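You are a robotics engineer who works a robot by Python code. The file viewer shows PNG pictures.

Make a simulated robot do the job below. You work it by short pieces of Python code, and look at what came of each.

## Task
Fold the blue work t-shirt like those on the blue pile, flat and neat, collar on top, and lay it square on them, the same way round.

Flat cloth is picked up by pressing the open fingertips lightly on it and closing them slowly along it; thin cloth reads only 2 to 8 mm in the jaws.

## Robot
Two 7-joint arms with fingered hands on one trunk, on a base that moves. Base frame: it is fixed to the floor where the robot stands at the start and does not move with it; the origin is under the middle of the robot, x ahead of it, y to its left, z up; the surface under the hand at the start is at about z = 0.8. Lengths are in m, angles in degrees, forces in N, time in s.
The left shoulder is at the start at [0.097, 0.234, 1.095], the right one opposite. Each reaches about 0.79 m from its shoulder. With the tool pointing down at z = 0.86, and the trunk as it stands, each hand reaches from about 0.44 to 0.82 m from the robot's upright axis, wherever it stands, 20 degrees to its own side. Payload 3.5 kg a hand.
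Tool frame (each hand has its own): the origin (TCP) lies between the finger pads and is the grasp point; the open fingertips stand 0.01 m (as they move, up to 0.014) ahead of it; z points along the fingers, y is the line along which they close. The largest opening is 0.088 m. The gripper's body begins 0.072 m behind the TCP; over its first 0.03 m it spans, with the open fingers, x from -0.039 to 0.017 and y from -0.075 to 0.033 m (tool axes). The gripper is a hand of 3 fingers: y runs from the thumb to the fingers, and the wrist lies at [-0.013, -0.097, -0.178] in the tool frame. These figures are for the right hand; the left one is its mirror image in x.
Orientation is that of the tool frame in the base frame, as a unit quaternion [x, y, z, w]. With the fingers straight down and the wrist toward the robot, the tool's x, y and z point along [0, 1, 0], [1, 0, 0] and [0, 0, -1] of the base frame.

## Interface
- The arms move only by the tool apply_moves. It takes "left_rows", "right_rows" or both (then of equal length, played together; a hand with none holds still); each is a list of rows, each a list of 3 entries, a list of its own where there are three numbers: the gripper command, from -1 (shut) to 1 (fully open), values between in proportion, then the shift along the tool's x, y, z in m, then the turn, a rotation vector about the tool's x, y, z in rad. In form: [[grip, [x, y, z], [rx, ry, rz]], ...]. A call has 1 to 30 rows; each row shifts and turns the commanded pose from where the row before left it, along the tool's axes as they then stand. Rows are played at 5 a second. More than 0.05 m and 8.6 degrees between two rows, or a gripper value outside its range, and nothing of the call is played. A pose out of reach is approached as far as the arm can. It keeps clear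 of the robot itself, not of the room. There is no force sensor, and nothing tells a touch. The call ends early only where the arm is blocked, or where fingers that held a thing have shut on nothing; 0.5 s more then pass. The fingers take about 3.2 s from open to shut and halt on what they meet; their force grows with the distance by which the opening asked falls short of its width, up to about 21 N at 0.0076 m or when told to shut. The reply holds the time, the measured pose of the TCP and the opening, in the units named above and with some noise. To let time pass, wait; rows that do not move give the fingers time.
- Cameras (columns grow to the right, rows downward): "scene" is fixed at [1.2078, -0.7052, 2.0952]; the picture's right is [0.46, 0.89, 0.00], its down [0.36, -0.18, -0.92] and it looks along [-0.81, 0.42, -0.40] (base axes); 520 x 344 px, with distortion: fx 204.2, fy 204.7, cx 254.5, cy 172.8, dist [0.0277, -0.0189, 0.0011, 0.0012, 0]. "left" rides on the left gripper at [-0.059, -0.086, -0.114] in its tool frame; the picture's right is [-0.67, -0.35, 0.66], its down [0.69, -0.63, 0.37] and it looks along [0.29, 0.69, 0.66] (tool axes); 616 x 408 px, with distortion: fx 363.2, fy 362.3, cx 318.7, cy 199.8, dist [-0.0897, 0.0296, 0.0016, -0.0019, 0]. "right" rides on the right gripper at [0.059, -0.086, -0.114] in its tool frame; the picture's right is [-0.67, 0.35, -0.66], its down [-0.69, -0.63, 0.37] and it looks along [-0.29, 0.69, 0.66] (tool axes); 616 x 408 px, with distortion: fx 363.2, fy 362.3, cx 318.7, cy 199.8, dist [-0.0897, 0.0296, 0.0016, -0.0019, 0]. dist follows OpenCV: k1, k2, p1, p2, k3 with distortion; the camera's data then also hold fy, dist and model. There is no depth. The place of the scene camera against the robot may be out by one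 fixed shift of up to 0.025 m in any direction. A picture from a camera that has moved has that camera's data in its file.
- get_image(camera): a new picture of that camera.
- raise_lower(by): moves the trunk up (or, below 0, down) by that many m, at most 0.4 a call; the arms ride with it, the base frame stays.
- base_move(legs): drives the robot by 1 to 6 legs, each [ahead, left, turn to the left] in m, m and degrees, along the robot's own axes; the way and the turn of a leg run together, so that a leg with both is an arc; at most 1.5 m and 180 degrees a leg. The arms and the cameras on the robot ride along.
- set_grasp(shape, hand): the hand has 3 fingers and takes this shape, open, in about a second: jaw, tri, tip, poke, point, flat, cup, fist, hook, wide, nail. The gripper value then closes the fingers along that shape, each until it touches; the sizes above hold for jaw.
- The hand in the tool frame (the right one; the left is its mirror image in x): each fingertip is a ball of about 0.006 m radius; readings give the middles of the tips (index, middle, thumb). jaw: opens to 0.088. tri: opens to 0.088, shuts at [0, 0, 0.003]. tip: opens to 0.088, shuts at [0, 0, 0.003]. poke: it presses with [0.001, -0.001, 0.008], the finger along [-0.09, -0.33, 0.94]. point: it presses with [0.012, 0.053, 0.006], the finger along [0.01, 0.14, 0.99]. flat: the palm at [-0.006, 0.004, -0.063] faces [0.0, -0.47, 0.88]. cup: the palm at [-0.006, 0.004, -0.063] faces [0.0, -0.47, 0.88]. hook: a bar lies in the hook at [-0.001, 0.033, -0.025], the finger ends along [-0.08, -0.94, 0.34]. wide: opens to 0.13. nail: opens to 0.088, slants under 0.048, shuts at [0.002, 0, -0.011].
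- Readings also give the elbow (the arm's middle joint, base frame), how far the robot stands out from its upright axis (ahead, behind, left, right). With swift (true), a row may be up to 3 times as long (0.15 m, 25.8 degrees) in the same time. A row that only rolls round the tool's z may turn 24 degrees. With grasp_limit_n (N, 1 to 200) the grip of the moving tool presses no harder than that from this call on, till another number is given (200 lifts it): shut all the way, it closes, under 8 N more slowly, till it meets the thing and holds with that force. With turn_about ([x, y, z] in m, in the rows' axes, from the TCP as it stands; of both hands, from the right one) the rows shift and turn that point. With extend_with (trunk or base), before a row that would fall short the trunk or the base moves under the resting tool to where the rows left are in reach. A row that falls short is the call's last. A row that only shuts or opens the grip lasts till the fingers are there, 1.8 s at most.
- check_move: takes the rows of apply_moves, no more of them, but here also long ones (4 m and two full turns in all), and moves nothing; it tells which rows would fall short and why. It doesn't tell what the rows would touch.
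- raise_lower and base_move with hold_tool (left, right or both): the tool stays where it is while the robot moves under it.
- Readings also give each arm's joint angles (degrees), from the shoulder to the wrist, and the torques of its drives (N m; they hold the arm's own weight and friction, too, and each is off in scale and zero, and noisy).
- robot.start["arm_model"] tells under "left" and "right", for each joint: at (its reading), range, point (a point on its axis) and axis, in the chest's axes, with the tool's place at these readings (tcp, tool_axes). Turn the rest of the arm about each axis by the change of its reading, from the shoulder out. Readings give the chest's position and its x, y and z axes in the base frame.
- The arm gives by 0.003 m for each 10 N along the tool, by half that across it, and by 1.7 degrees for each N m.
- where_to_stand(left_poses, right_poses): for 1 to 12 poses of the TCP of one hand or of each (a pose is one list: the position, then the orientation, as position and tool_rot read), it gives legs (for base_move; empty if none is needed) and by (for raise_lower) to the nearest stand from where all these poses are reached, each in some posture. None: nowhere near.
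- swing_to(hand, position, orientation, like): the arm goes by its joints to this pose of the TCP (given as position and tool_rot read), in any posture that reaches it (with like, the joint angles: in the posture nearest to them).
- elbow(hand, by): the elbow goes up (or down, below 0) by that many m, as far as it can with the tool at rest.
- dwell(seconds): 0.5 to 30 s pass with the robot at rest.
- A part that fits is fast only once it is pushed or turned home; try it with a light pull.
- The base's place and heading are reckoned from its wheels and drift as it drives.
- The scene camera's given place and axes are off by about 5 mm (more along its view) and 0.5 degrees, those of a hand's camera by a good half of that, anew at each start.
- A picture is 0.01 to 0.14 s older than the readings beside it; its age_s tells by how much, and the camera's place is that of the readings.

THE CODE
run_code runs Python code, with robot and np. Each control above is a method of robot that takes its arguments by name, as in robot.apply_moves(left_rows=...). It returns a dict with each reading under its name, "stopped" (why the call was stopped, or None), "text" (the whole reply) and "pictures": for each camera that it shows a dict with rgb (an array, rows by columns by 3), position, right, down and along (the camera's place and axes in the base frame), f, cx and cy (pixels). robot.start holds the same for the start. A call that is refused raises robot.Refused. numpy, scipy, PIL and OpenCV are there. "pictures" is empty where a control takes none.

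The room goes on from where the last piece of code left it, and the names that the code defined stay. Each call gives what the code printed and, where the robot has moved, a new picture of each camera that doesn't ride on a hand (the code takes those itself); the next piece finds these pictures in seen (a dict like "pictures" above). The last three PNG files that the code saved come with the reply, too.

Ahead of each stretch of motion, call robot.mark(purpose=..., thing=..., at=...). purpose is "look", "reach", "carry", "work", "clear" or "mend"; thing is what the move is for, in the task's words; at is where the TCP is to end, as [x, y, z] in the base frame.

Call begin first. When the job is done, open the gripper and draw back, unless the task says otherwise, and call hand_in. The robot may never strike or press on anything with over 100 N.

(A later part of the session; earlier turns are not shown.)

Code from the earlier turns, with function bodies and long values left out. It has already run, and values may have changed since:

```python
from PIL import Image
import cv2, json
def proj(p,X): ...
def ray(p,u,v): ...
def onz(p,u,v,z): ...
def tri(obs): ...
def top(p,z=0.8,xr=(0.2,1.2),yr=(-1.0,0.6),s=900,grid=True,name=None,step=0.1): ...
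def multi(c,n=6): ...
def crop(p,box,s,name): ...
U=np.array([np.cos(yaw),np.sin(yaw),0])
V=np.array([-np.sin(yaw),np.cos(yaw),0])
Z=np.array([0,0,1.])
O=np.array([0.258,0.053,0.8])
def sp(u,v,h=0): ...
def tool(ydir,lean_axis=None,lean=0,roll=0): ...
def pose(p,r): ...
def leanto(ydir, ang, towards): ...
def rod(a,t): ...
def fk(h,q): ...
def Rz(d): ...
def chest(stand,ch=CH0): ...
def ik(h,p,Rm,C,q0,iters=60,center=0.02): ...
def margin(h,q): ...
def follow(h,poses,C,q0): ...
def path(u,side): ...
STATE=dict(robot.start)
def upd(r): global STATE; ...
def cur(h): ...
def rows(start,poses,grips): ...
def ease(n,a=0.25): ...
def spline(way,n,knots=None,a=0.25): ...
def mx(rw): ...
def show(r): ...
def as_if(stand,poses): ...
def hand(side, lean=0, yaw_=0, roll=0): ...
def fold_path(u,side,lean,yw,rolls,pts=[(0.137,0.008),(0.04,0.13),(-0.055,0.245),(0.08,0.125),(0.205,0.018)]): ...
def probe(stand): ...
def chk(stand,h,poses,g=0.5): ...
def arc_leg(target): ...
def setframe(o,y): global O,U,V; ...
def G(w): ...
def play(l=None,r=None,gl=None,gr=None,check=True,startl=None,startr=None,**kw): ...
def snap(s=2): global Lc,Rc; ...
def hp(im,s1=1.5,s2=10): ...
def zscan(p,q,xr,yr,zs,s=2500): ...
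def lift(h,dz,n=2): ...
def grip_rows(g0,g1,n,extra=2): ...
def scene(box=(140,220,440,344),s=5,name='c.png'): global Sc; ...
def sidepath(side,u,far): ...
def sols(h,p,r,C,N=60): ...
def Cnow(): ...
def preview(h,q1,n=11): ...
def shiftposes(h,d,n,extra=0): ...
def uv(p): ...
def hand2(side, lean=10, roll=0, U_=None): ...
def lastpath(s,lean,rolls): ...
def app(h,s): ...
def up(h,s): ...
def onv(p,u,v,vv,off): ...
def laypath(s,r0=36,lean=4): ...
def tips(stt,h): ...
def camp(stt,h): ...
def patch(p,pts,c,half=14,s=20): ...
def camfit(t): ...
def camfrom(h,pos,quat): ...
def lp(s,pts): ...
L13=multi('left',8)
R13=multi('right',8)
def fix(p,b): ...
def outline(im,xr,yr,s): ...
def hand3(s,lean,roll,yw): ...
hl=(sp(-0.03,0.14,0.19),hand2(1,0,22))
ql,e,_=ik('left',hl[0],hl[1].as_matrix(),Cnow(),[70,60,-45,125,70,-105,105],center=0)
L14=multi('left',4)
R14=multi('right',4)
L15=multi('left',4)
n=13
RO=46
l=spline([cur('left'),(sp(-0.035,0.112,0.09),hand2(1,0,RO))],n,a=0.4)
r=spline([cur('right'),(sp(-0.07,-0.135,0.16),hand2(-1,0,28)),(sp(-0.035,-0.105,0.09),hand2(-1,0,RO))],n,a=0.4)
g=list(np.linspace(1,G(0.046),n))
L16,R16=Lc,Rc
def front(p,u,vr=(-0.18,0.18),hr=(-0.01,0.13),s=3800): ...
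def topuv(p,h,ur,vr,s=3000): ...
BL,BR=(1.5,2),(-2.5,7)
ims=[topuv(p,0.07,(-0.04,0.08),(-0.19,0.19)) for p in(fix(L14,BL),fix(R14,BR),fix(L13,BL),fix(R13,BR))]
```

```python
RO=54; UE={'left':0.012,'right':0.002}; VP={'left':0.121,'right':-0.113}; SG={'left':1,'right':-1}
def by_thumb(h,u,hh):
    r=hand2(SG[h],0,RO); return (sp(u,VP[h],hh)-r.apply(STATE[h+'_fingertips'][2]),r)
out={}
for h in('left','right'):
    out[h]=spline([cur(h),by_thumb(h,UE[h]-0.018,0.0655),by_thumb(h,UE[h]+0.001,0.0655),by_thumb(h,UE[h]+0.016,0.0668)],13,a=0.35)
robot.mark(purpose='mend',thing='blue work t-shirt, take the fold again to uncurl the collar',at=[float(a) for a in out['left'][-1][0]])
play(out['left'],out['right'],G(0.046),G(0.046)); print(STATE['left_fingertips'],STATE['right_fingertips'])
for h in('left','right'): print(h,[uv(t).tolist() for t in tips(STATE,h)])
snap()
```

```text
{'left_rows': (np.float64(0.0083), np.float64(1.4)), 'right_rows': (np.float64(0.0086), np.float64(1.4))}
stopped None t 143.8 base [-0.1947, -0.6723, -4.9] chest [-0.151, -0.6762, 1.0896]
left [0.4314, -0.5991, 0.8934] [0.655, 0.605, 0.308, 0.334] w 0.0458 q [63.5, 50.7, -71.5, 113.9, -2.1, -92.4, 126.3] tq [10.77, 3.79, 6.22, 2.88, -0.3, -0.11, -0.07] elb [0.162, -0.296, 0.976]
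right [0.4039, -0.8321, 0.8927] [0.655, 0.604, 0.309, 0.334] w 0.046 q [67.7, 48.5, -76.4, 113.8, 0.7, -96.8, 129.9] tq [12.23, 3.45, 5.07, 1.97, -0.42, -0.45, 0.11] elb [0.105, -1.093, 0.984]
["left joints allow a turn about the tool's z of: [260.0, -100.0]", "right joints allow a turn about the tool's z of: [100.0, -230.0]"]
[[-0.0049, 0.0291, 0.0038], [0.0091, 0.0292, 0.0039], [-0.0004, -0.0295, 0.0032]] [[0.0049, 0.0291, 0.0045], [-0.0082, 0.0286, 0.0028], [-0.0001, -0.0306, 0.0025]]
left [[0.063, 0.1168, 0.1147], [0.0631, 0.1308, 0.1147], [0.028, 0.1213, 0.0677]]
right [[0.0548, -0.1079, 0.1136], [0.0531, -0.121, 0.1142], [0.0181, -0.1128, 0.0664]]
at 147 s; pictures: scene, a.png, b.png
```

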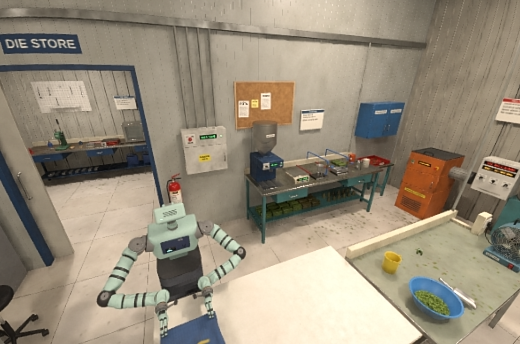

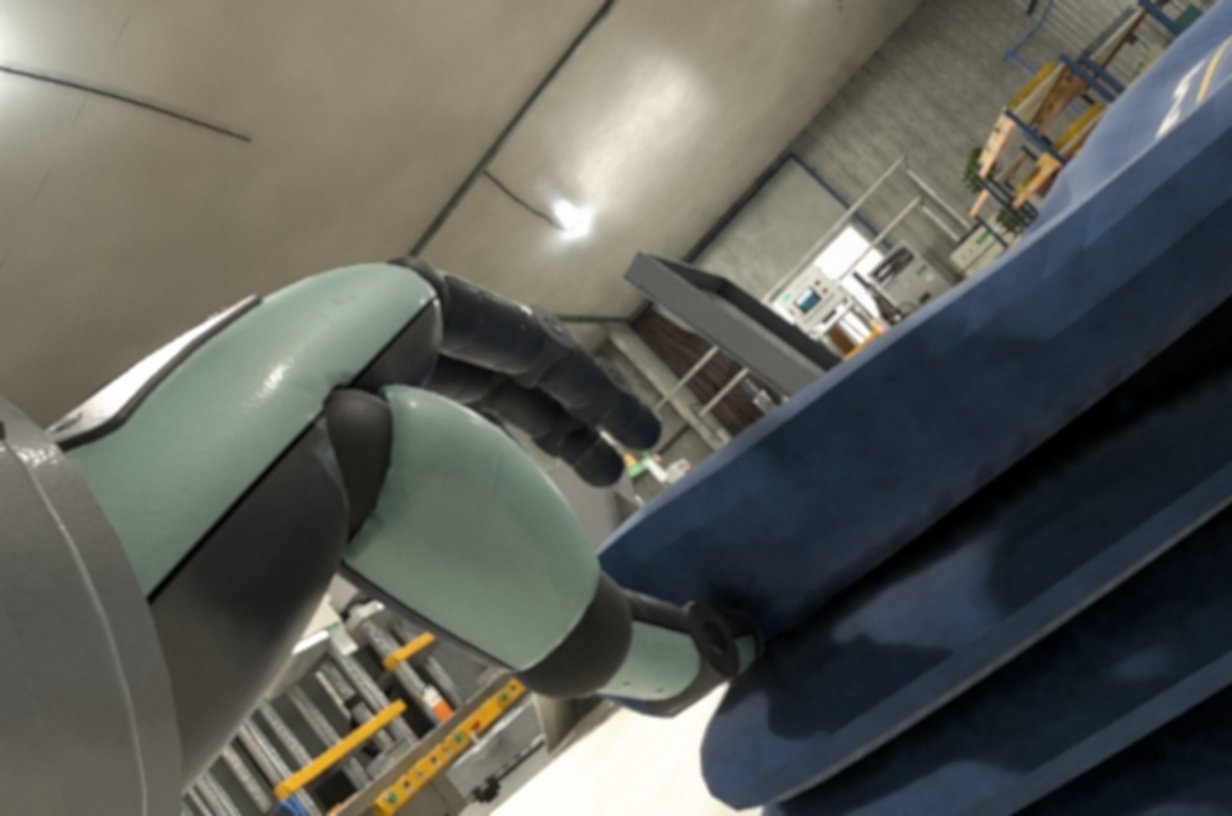

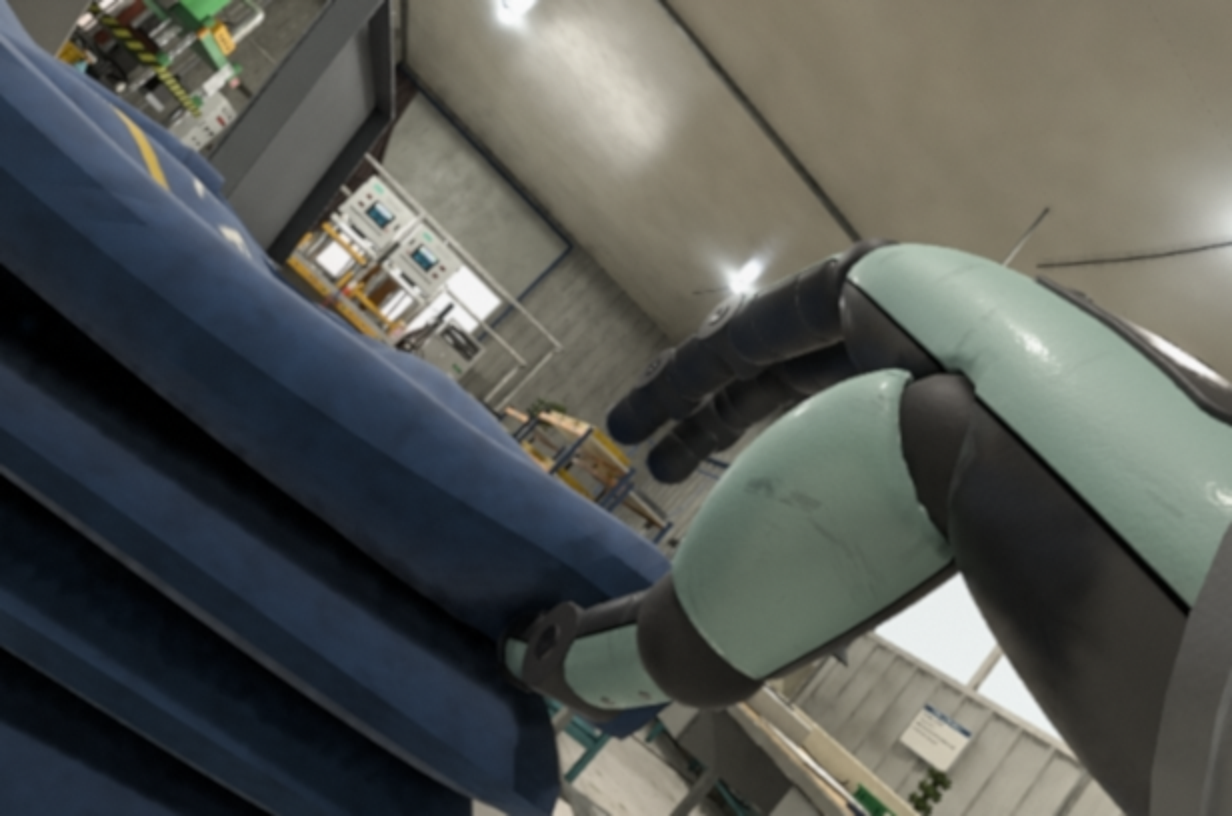

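```python
import inspect
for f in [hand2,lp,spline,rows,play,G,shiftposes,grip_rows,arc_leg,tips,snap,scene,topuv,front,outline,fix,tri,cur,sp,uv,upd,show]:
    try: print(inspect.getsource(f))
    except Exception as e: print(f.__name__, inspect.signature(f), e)
Lc,Rc=snap()
print(cur('left'),cur('right'))
```

```text
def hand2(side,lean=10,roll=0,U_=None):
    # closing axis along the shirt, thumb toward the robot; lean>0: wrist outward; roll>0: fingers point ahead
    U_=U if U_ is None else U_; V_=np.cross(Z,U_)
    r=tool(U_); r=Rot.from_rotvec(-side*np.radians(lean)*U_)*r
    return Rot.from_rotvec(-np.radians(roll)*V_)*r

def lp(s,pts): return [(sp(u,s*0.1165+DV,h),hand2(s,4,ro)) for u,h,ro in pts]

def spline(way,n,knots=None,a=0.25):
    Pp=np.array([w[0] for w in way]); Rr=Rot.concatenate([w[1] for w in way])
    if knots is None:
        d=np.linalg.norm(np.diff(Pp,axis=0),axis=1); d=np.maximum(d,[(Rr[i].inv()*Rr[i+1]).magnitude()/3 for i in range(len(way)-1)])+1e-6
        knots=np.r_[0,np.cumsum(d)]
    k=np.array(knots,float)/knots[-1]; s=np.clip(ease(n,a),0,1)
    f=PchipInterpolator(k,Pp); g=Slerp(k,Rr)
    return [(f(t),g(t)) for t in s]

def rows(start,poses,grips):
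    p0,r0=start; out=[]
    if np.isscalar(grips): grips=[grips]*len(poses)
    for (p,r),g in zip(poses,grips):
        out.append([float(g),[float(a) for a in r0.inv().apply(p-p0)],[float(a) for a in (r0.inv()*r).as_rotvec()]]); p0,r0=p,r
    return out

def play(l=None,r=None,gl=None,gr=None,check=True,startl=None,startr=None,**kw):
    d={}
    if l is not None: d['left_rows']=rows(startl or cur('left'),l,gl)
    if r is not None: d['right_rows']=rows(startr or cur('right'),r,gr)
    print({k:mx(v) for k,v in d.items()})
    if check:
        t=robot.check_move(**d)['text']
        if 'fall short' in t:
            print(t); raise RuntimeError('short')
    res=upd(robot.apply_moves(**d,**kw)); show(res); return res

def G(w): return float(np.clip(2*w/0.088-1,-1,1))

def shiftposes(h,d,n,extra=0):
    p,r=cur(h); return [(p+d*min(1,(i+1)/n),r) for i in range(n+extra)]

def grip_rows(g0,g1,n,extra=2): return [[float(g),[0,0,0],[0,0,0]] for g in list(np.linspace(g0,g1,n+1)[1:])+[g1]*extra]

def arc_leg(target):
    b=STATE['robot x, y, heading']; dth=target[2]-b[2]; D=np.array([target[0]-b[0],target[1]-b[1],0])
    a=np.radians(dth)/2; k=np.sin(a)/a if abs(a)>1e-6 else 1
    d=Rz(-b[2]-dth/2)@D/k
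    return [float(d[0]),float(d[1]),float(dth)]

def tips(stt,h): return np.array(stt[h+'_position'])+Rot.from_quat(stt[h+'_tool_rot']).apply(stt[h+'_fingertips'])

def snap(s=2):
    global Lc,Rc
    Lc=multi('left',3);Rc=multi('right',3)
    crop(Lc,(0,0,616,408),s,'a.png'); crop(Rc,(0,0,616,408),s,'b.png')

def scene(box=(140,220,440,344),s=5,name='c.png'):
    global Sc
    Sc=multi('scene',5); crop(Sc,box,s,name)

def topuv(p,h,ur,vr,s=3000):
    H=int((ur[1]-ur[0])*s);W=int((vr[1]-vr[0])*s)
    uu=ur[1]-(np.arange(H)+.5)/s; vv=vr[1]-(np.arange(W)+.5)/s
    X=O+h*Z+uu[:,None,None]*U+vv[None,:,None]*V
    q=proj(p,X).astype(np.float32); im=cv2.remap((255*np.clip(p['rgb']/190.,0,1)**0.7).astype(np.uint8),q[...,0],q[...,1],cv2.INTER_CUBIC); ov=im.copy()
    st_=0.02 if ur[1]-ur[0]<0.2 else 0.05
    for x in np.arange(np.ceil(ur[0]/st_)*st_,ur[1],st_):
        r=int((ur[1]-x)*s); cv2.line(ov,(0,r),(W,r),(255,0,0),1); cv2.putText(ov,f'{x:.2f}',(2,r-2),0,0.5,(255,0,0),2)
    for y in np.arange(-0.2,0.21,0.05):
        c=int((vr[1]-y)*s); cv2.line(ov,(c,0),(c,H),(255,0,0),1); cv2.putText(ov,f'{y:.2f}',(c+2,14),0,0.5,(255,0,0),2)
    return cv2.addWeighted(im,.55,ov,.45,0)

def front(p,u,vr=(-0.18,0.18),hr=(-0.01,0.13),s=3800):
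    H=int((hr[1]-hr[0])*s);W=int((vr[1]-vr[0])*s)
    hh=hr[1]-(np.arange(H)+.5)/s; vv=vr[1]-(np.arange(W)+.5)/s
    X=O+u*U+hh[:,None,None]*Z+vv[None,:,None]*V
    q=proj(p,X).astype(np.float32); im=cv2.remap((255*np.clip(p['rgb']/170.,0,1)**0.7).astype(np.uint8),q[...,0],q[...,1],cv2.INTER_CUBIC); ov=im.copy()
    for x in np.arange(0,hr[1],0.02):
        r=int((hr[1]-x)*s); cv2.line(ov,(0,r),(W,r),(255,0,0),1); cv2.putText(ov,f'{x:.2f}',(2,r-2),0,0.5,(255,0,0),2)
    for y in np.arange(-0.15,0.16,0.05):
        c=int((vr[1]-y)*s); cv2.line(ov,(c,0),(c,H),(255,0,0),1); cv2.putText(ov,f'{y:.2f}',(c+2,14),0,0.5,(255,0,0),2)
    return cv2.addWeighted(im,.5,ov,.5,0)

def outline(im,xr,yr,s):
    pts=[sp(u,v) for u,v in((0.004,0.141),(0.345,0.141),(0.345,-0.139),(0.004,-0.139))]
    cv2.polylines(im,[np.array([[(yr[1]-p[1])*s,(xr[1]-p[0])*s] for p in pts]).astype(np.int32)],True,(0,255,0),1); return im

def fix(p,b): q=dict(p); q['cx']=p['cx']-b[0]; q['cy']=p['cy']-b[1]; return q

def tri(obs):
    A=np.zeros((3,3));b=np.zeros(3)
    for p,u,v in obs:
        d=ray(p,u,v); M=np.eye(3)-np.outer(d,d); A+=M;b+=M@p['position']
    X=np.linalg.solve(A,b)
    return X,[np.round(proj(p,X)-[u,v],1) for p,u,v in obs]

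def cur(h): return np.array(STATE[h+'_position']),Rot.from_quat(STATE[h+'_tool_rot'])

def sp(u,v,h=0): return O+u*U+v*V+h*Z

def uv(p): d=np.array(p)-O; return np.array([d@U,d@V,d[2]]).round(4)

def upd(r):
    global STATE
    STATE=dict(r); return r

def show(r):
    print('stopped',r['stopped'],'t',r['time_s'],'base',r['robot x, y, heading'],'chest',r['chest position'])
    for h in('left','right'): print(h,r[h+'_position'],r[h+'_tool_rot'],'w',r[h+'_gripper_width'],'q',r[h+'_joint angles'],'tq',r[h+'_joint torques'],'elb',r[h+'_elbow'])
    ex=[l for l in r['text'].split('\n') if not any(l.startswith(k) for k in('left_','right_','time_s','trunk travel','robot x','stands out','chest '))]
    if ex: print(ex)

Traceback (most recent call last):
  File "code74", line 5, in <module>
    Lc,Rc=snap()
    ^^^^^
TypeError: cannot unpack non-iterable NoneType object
at 147 s; pictures: a.png, b.png
```

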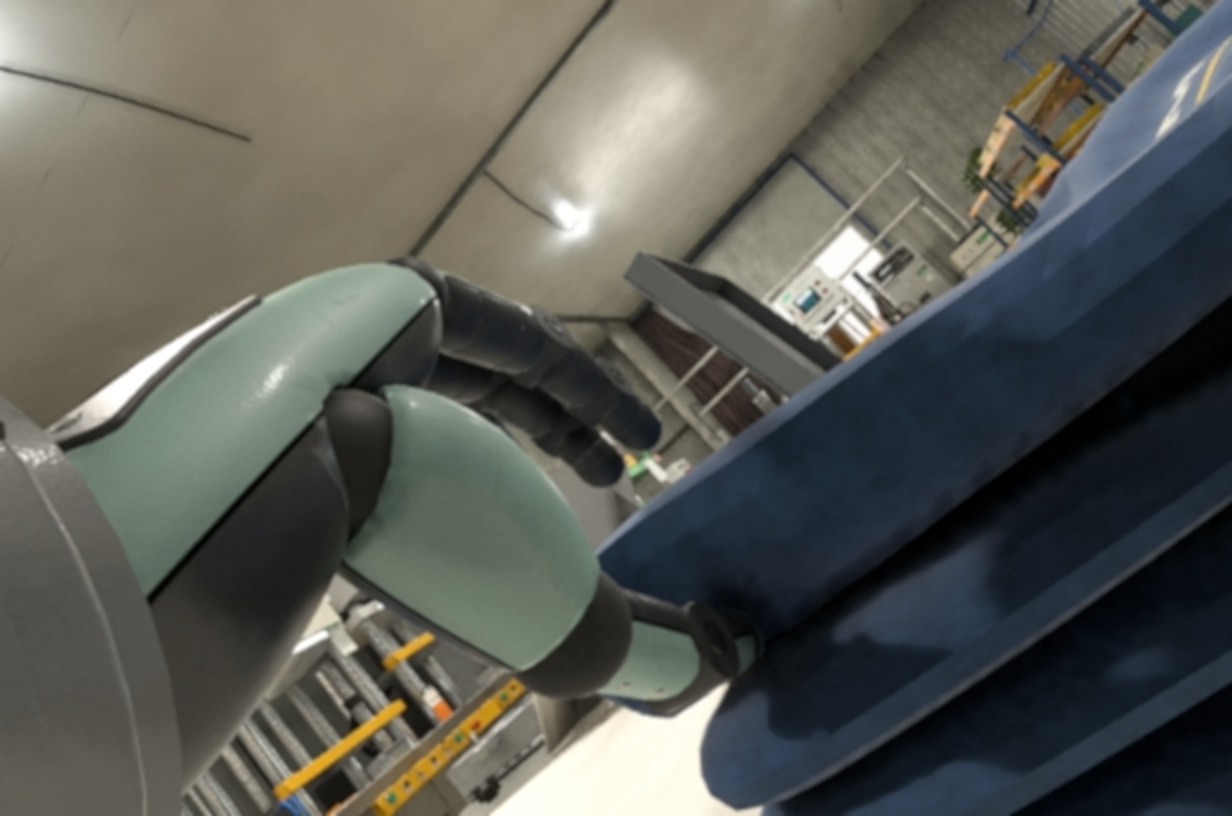

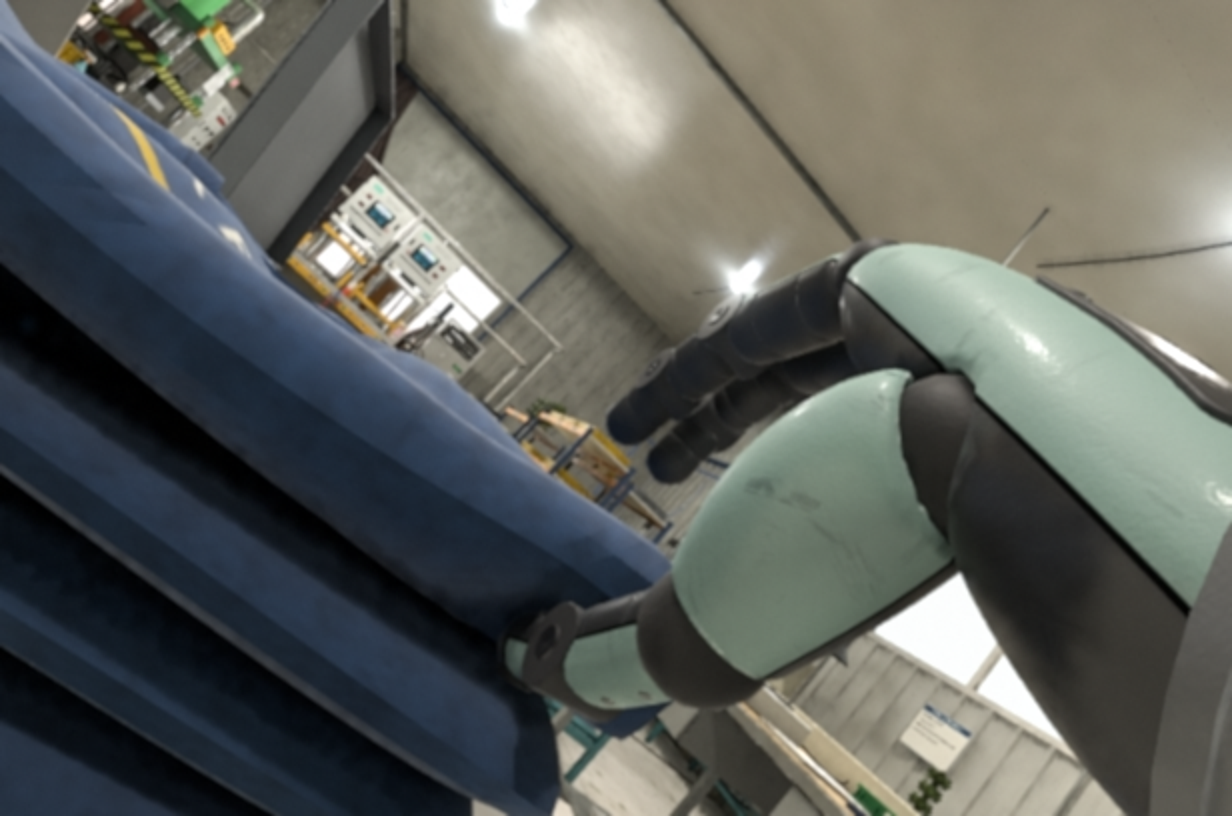

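```python
d=-0.005*U-0.006*Z
robot.mark(purpose='mend',thing='blue work t-shirt',at=[float(x) for x in cur('left')[0]+d])
g0=G(0.046)
gs=list(np.linspace(g0,-1,11)[1:])+[-1,-1]
r=play(shiftposes('left',d,10,2),shiftposes('right',d,10,2),gs,gs,grasp_limit_n=14)
for h in('left','right'): print(h,[uv(t) for t in tips(STATE,h)])
snap()
```

```text
{'left_rows': (np.float64(0.0008), np.float64(0.0)), 'right_rows': (np.float64(0.0008), np.float64(0.0))}
stopped None t 151.3 base [-0.1947, -0.6723, -4.9] chest [-0.1513, -0.6762, 1.0901]
left [0.4258, -0.5995, 0.8872] [0.655, 0.605, 0.308, 0.334] w 0.0087 q [62.4, 50.3, -71.7, 114.1, -3.2, -93.0, 126.7] tq [10.52, 3.39, 6.05, 2.97, -0.33, -0.14, -0.02] elb [0.159, -0.296, 0.971]
right [0.3985, -0.8319, 0.887] [0.655, 0.604, 0.309, 0.334] w 0.0084 q [67.2, 48.4, -77.4, 114.2, 0.1, -97.8, 131.1] tq [11.84, 2.82, 5.11, 2.34, -0.42, -0.38, 0.14] elb [0.104, -1.093, 0.982]
["left joints allow a turn about the tool's z of: [260.0, -100.0]", "right joints allow a turn about the tool's z of: [100.0, -230.0]"]
left [array([0.0457, 0.1171, 0.0937]), array([0.0456, 0.1297, 0.0938]), array([0.0332, 0.1192, 0.0807])]
right [array([ 0.0361, -0.1065,  0.0926]), array([ 0.0371, -0.1218,  0.0934]), array([ 0.0261, -0.1114,  0.0795])]
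at 151 s; pictures: scene, a.png, b.png
```

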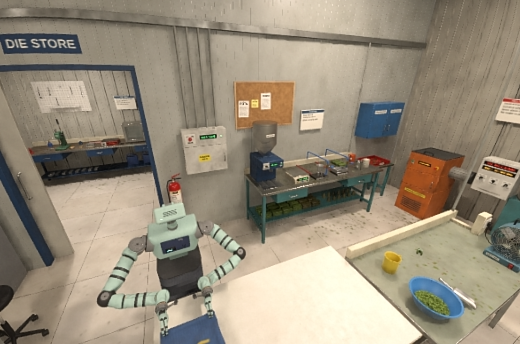

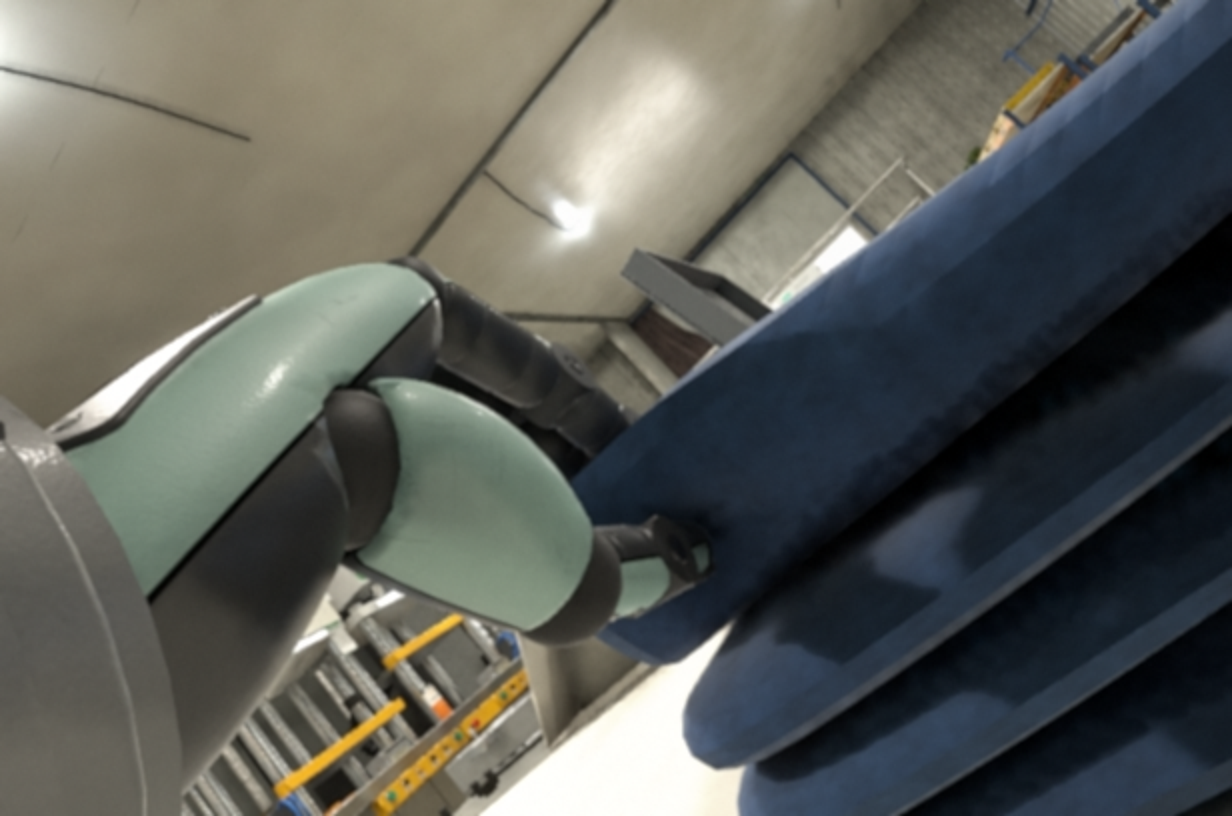

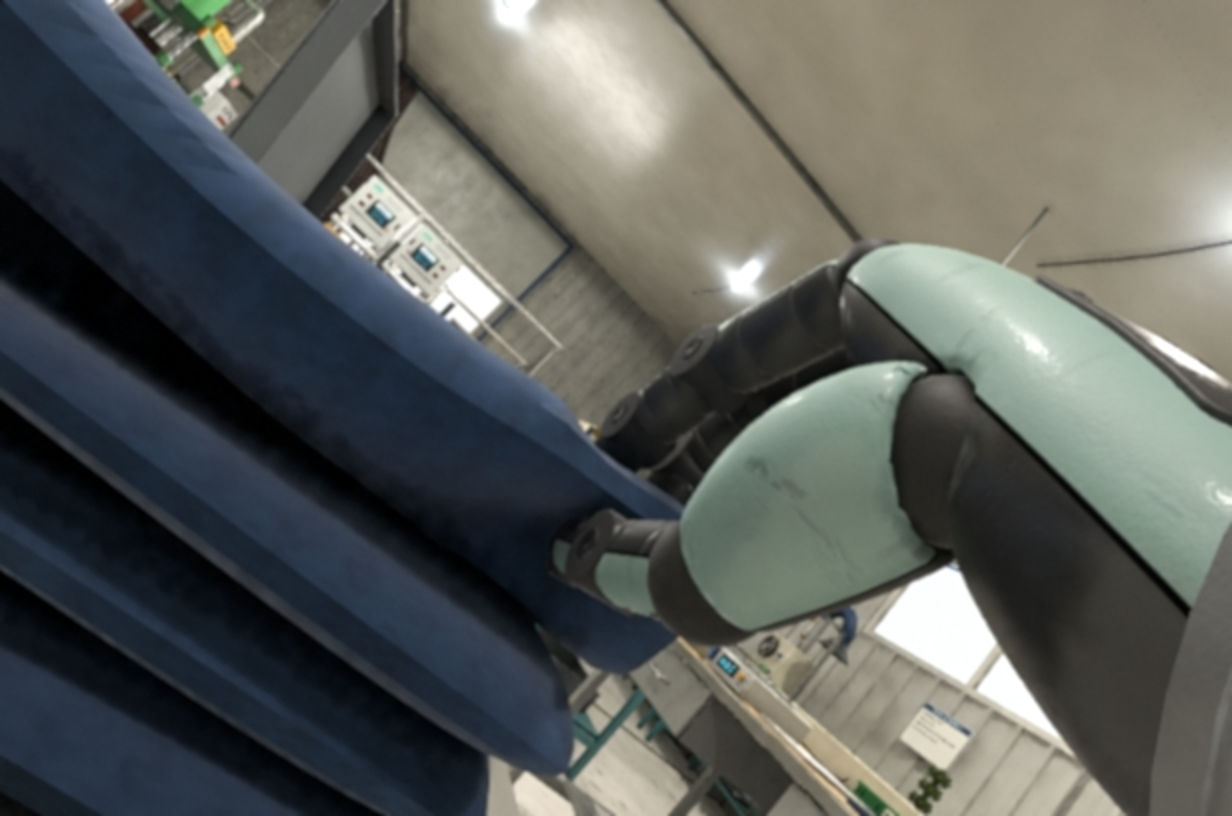

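```python
vl=uv(cur('left')[0])[1]; vr=uv(cur('right')[0])[1]; print(uv(cur('left')[0]),uv(cur('right')[0]))
def lq(s,pts,du=0,dv=0,lean=0): return [(sp(u+du,(vl if s>0 else vr)+dv,h),hand2(s,lean,ro)) for u,h,ro in pts]
pts=[(0.08,0.16,50),(0.16,0.27,48),(0.225,0.37,50),(0.25,0.45,55)]
Lw=spline([cur('left')]+lq(1,pts,0.003),20); Rw=spline([cur('right')]+lq(-1,pts,-0.003),20)
print(robot.check_move(left_rows=rows(cur('left'),Lw,-1),right_rows=rows(cur('right'),Rw,-1))['text'])
```

```text
[0.0372 0.1209 0.0872] [ 0.0287 -0.113   0.087 ]
every row is in reach
left fingertips at the last pose, as now bent (base frame): [[0.649, -0.622, 1.256], [0.65, -0.609, 1.256], [0.637, -0.618, 1.243]]
right fingertips at the last pose, as now bent (base frame): [[0.624, -0.844, 1.256], [0.624, -0.859, 1.257], [0.614, -0.848, 1.243]]
at 151 s; pictures: scene
```

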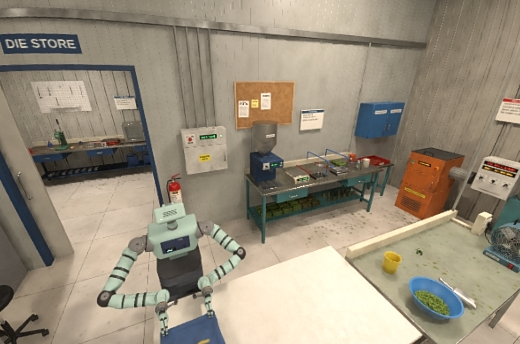

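```python
Lw=spline([cur('left')]+lq(1,pts,0.001),22); Rw=spline([cur('right')]+lq(-1,pts,-0.001),22)
robot.mark(purpose='mend',thing='blue work t-shirt',at=[float(x) for x in Lw[-1][0]])
r=play(Lw,Rw,-1,-1)
snap(); scene((110,200,290,344),6)
```

```text
{'left_rows': (np.float64(0.0238), np.float64(1.4)), 'right_rows': (np.float64(0.024), np.float64(1.4))}
stopped None t 156.9 base [-0.1947, -0.6723, -4.9] chest [-0.1498, -0.6764, 1.0901]
left [0.639, -0.6179, 1.2501] [0.653, 0.602, 0.312, 0.339] w 0.0068 q [112.1, 40.3, -66.5, 52.7, 35.8, -48.2, 77.8] tq [15.42, 3.65, 5.26, -0.82, -0.22, 0.28, -0.04] elb [0.217, -0.421, 1.188]
right [0.618, -0.8501, 1.2508] [0.653, 0.6, 0.314, 0.339] w 0.008 q [114.9, 38.0, -71.4, 50.7, 36.7, -47.4, 81.2] tq [16.61, 3.93, 3.57, -0.19, -0.24, -0.02, 0.05] elb [0.167, -0.977, 1.196]
["left joints allow a turn about the tool's z of: [20.0, -40.0]", "right joints allow a turn about the tool's z of: [40.0, -20.0]"]
at 158 s; pictures: scene, a.png, b.png, c.png
```

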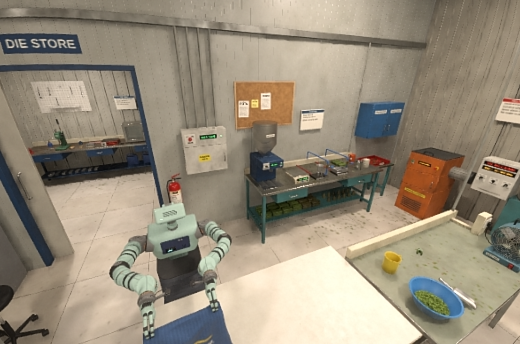

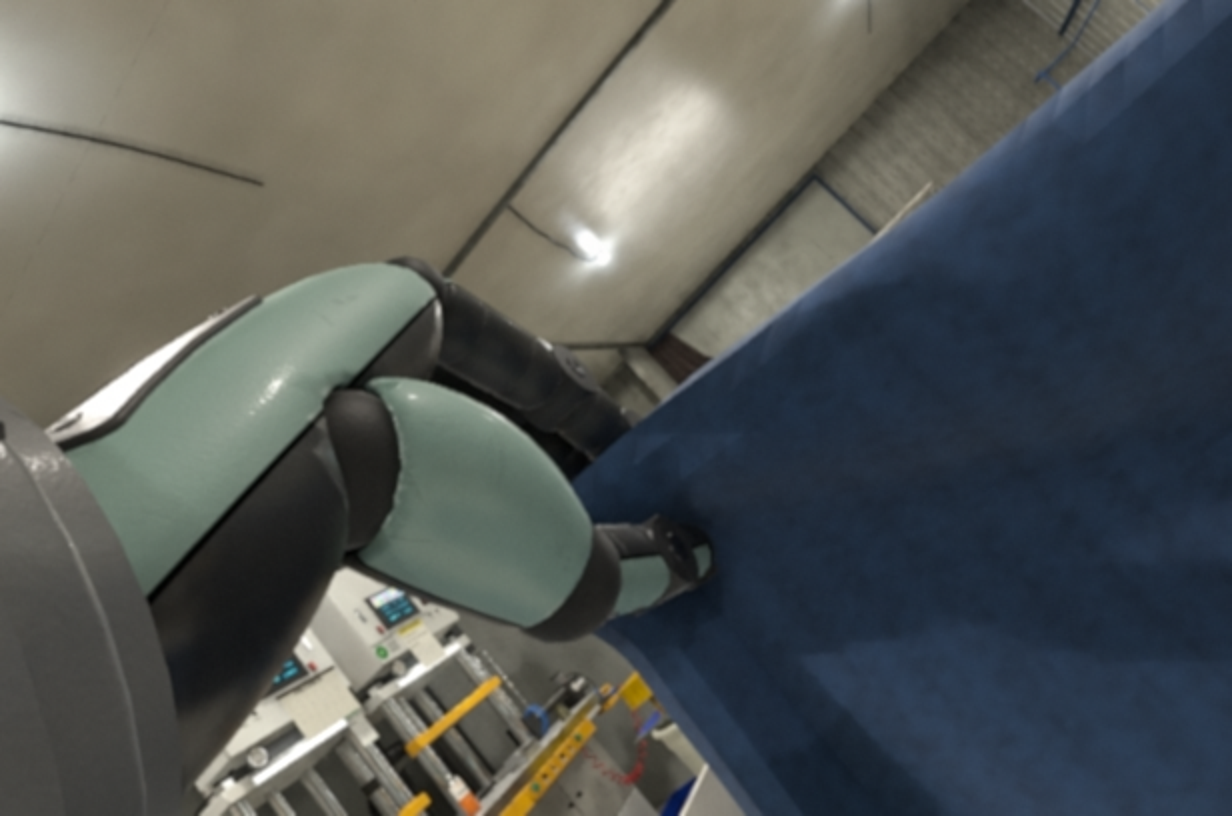

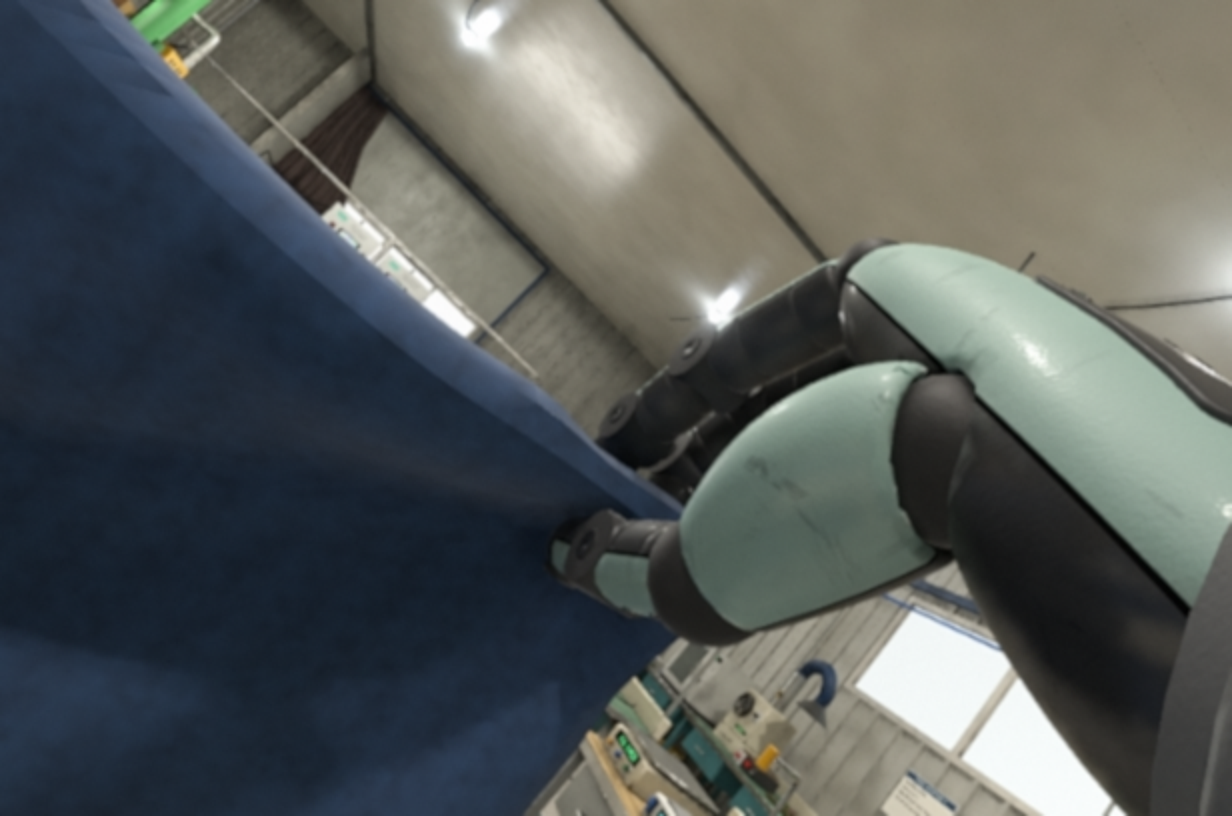

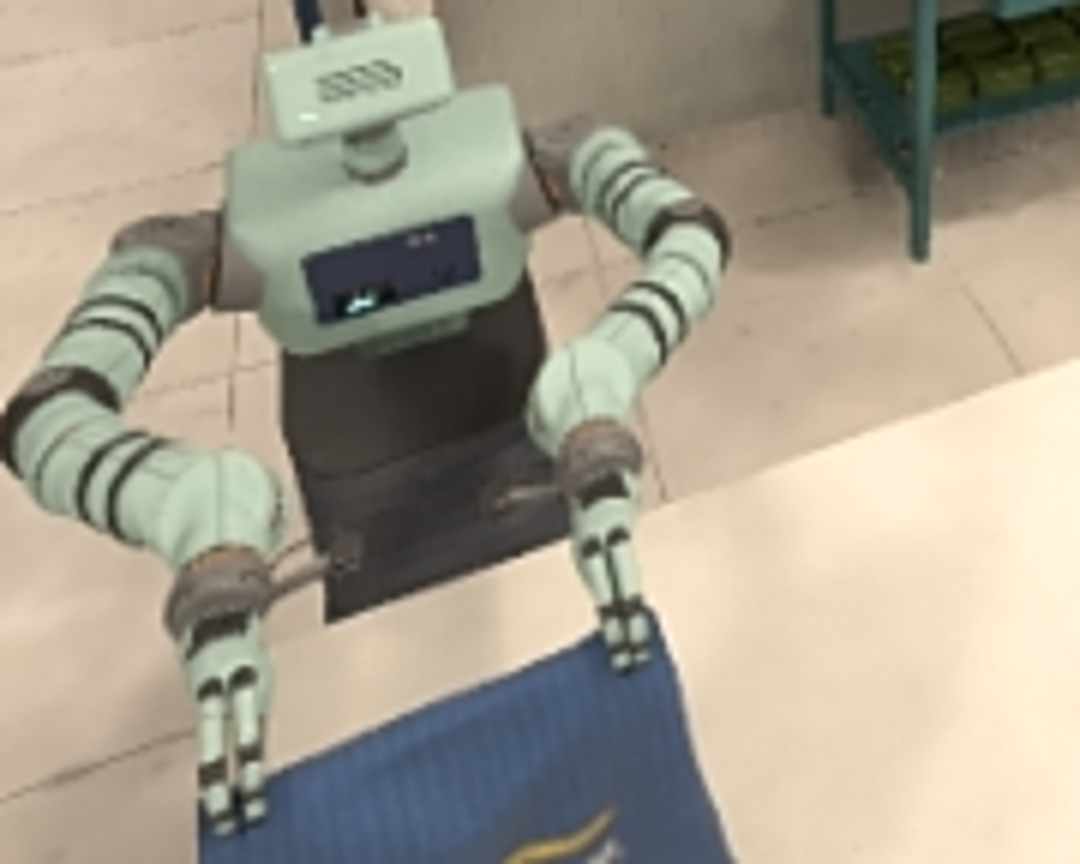

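```python
robot.mark(purpose='mend',thing='blue work t-shirt',at=[float(x) for x in cur('left')[0]])
r=upd(robot.base_move(legs=[[0.12,0,0]],hold_tool='both')); show(r)
print(r['text'])
print(uv(cur('left')[0]),uv(cur('right')[0]))
for ro,u_,h_ in[(10,0.25,0.45),(15,0.25,0.45),(20,0.27,0.45),(5,0.25,0.44),(30,0.3,0.45)]:
    Lw=spline([cur('left')]+lq(1,[(u_,h_,ro)]),10); Rw=spline([cur('right')]+lq(-1,[(u_,h_,ro)]),10)
    print(ro,u_,h_,robot.check_move(left_rows=rows(cur('left'),Lw,-1),right_rows=rows(cur('right'),Rw,-1))['text'][:200])
```

```text
stopped None t 160.9 base [-0.0708, -0.6854, -5.1] chest [-0.0329, -0.6869, 1.0892]
left [0.6355, -0.6179, 1.2502] [0.653, 0.601, 0.312, 0.34] w 0.0068 q [106.6, 56.9, -59.6, 94.4, 43.6, -78.1, 93.4] tq [12.95, 2.5, 6.52, -1.97, -0.39, 0.14, -0.08] elb [0.314, -0.344, 1.181]
right [0.6144, -0.8511, 1.2508] [0.654, 0.6, 0.314, 0.338] w 0.008 q [111.2, 55.2, -65.7, 93.2, 44.0, -77.7, 97.7] tq [14.21, 2.33, 5.28, -1.17, -0.54, -0.07, 0.04] elb [0.249, -1.073, 1.198]
time_s: 160.9
left_position: [0.6355, -0.6179, 1.2502]
left_tool_rot: [0.653, 0.601, 0.312, 0.34]
left_gripper_width: 0.0068
left_shape: jaw
left_fingertips: [[-0.0043, 0.0095, 0.0026], [0.0096, 0.0083, 0.0024], [-0.0006, -0.0077, 0.0021]]
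left_joint angles: [106.6, 56.9, -59.6, 94.4, 43.6, -78.1, 93.4]
left_joint torques: [12.95, 2.5, 6.52, -1.97, -0.39, 0.14, -0.08]
left_elbow: [0.314, -0.344, 1.181]
right_position: [0.6144, -0.8511, 1.2508]
right_tool_rot: [0.654, 0.6, 0.314, 0.338]
right_gripper_width: 0.008
right_shape: jaw
right_fingertips: [[0.0065, 0.0089, 0.0027], [-0.0088, 0.0102, 0.0031], [0.0016, -0.0076, 0.0023]]
right_joint angles: [111.2, 55.2, -65.7, 93.2, 44.0, -77.7, 97.7]
right_joint torques: [14.21, 2.33, 5.28, -1.17, -0.54, -0.07, 0.04]
right_elbow: [0.249, -1.073, 1.198]
trunk travel left (down, up): [-0.17, 0.285]
robot x, y, heading: [-0.0708, -0.6854, -5.1]
stands out: [0.72, 0.24, 0.44, 0.42]
chest position: [-0.0329, -0.6869, 1.0892]
chest axes: [[0.9723, -0.0881, -0.2163], [0.0902, 0.9959, -0.0001], [0.2154, -0.0194, 0.9763]]
[0.2477 0.1194 0.4502] [ 0.2454 -0.1148  0.4508]
10 0.25 0.45 every row is in reach
left fingertips at the last pose, as now bent (base frame): [[0.648, -0.621, 1.248], [0.649, -0.608, 1.248], [0.632, -0.617, 1.246]]
right fingertips at the last pose, as now ben
15 0.25 0.45 every row is in reach
left fingertips at the last pose, as now bent (base frame): [[0.648, -0.621, 1.249], [0.649, -0.608, 1.249], [0.632, -0.617, 1.246]]
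right fingertips at the last pose, as now ben
20 0.27 0.45 every row is in reach
left fingertips at the last pose, as now bent (base frame): [[0.668, -0.623, 1.25], [0.669, -0.61, 1.25], [0.652, -0.619, 1.245]]
right fingertips at the last pose, as now bent (
5 0.25 0.44 every row is in reach
left fingertips at the last pose, as now bent (base frame): [[0.648, -0.621, 1.238], [0.649, -0.608, 1.238], [0.631, -0.617, 1.237]]
right fingertips at the last pose, as now ben
30 0.3 0.45 every row is in reach
left fingertips at the last pose, as now bent (base frame): [[0.698, -0.625, 1.252], [0.699, -0.612, 1.252], [0.683, -0.621, 1.244]]
right fingertips at the last pose, as now ben
at 163 s; pictures: scene
```

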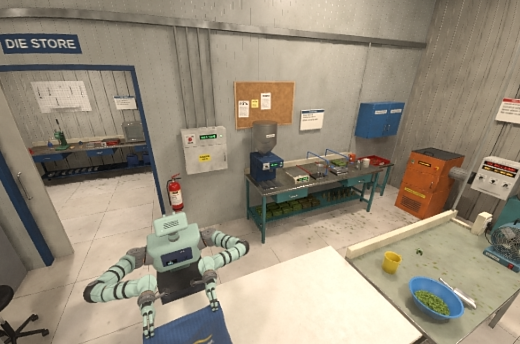

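```python
def camat(side,p,r,tmpl):
    sx=-1 if side>0 else 1
    h='left' if side>0 else 'right'
    p0,r0=cur(h); q=dict(tmpl)
    for k in('right','down','along'): q[k]=r.apply(r0.inv().apply(np.array(tmpl[k])))
    q['position']=p+r.apply(r0.inv().apply(np.array(tmpl['position'])-p0)); return q
snap()
for ro in (0,5,10,15,20,25,30):
    (p,r_),=lq(1,[(0.27,0.45,ro)]); q=camat(1,p,r_,Lc)
    print(ro,[proj(q,sp(u,v,h)).round(0) for u,v,h in[(0.30,0.14,0.11),(0.30,0,0.11),(0.30,-0.14,0.11),(0.345,-0.14,0.06),(0.345,0,0.06)]])
for ro,u_,h_ in[(10,0.28,0.45),(15,0.29,0.45),(10,0.3,0.44),(20,0.31,0.44),(25,0.33,0.43)]:
    Lw=spline([cur('left')]+lq(1,[(u_,h_,ro)]),10); Rw=spline([cur('right')]+lq(-1,[(u_,h_,ro)]),10)
    print(ro,u_,h_,robot.check_move(left_rows=rows(cur('left'),Lw,-1),right_rows=rows(cur('right'),Rw,-1))['text'].split('\n')[0][:200])
```

```text
0 [array([497., 327.]), array([602., 247.]), array([727., 152.]), array([676., 151.]), array([575., 232.])]
5 [array([515., 350.]), array([627., 269.]), array([767., 170.]), array([708., 170.]), array([599., 254.])]
10 [array([534., 376.]), array([655., 292.]), array([817., 190.]), array([746., 190.]), array([625., 276.])]
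15 [array([555., 403.]), array([688., 318.]), array([887., 212.]), array([795., 212.]), array([654., 301.])]
20 [array([577., 435.]), array([728., 349.]), array([-10000., -10000.]), array([860., 238.]), array([688., 329.])]
25 [array([604., 472.]), array([781., 386.]), array([-10000., -10000.]), array([959., 270.]), array([731., 363.])]
30 [array([636., 517.]), array([860., 438.]), array([-10000., -10000.]), array([-10000., -10000.]), array([788., 405.])]
10 0.28 0.45 every row is in reach
15 0.29 0.45 every row is in reach
10 0.3 0.44 left hand would fall short: row 9 (row 9: the arm is stretched; short by 0.003 m and 3.0 degrees; no clear posture reaches the last pose from here; it does with the base 0.1 m ahead and 0.0 to the lef
20 0.31 0.44 every row is in reach
25 0.33 0.43 every row is in reach
at 167 s; pictures: scene, a.png, b.png
```

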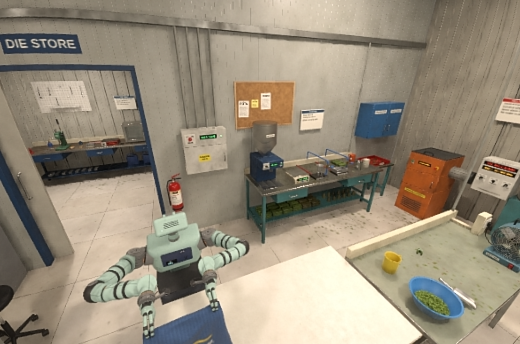

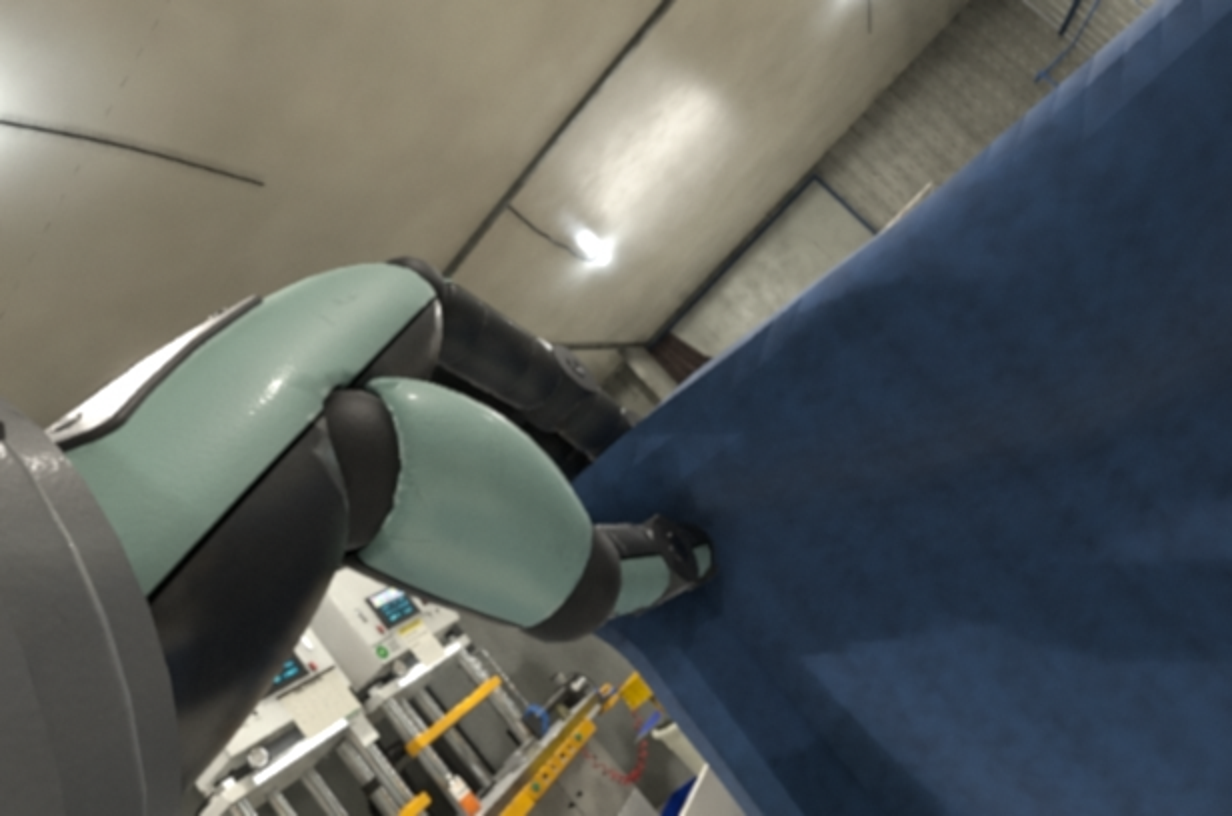

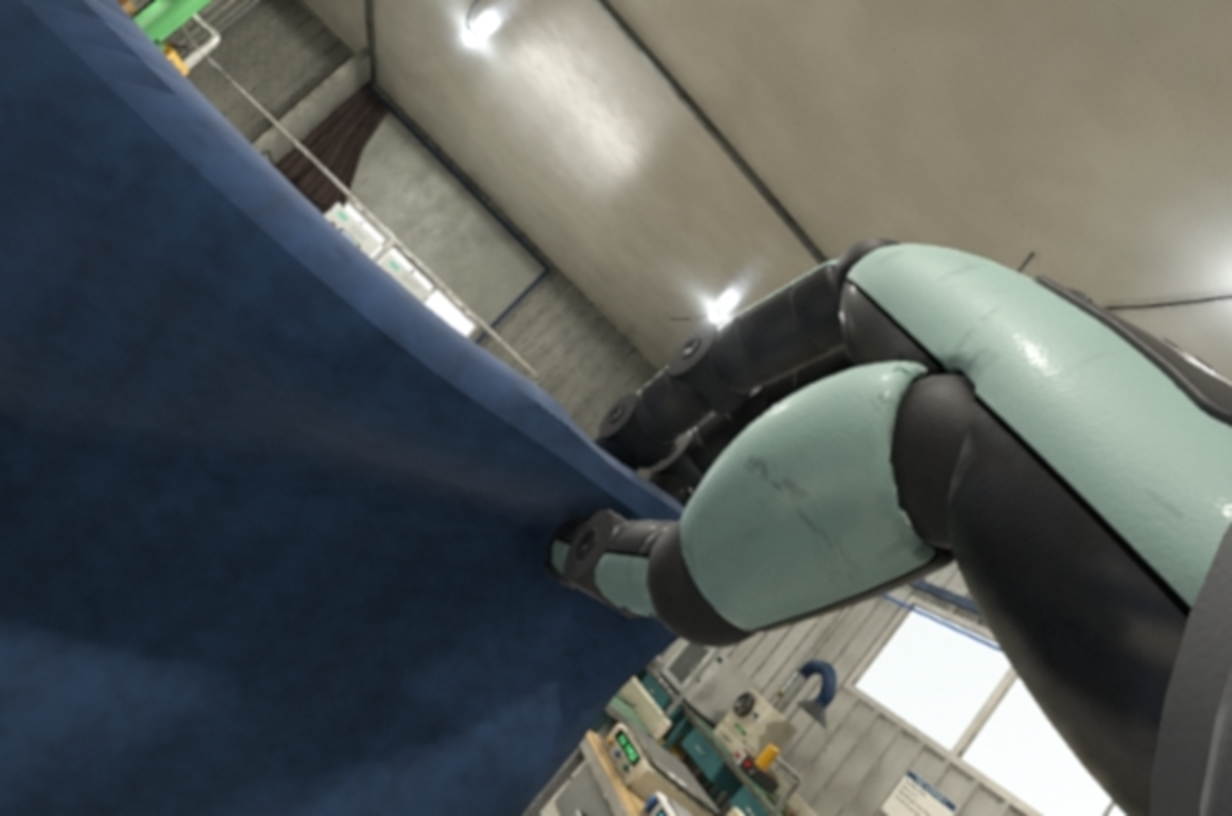

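```python
Lw=spline([cur('left')]+lq(1,[(0.255,0.45,3)]),12); Rw=spline([cur('right')]+lq(-1,[(0.255,0.45,3)]),12)
robot.mark(purpose='mend',thing='blue work t-shirt',at=[float(x) for x in Lw[-1][0]])
r=play(Lw,Rw,-1,-1)
snap(); scene((110,200,290,344),6)
```

```text
{'left_rows': (np.float64(0.0008), np.float64(5.2)), 'right_rows': (np.float64(0.001), np.float64(5.2))}
stopped None t 169.6 base [-0.0709, -0.6854, -5.1] chest [-0.0317, -0.6872, 1.0885]
left [0.6449, -0.6176, 1.2506] [0.734, 0.677, 0.034, 0.035] w 0.0059 q [131.9, 26.0, -56.9, 12.9, 96.7, -99.1, 45.9] tq [14.53, 4.03, 1.4, 2.05, -0.05, 0.32, -0.02] elb [0.292, -0.527, 1.269]
right [0.6251, -0.8504, 1.2498] [0.734, 0.677, 0.041, 0.045] w 0.0068 q [133.4, 22.1, -59.6, 9.0, 97.9, -95.5, 44.1] tq [16.22, 4.6, 0.3, 1.42, 0.04, 0.25, 0.16] elb [0.255, -0.881, 1.269]
["left joints allow a turn about the tool's z of: [10.0, 0.0]", "right joints allow a turn about the tool's z of: [0.0, -10.0]"]
at 170 s; pictures: scene, a.png, b.png, c.png
```

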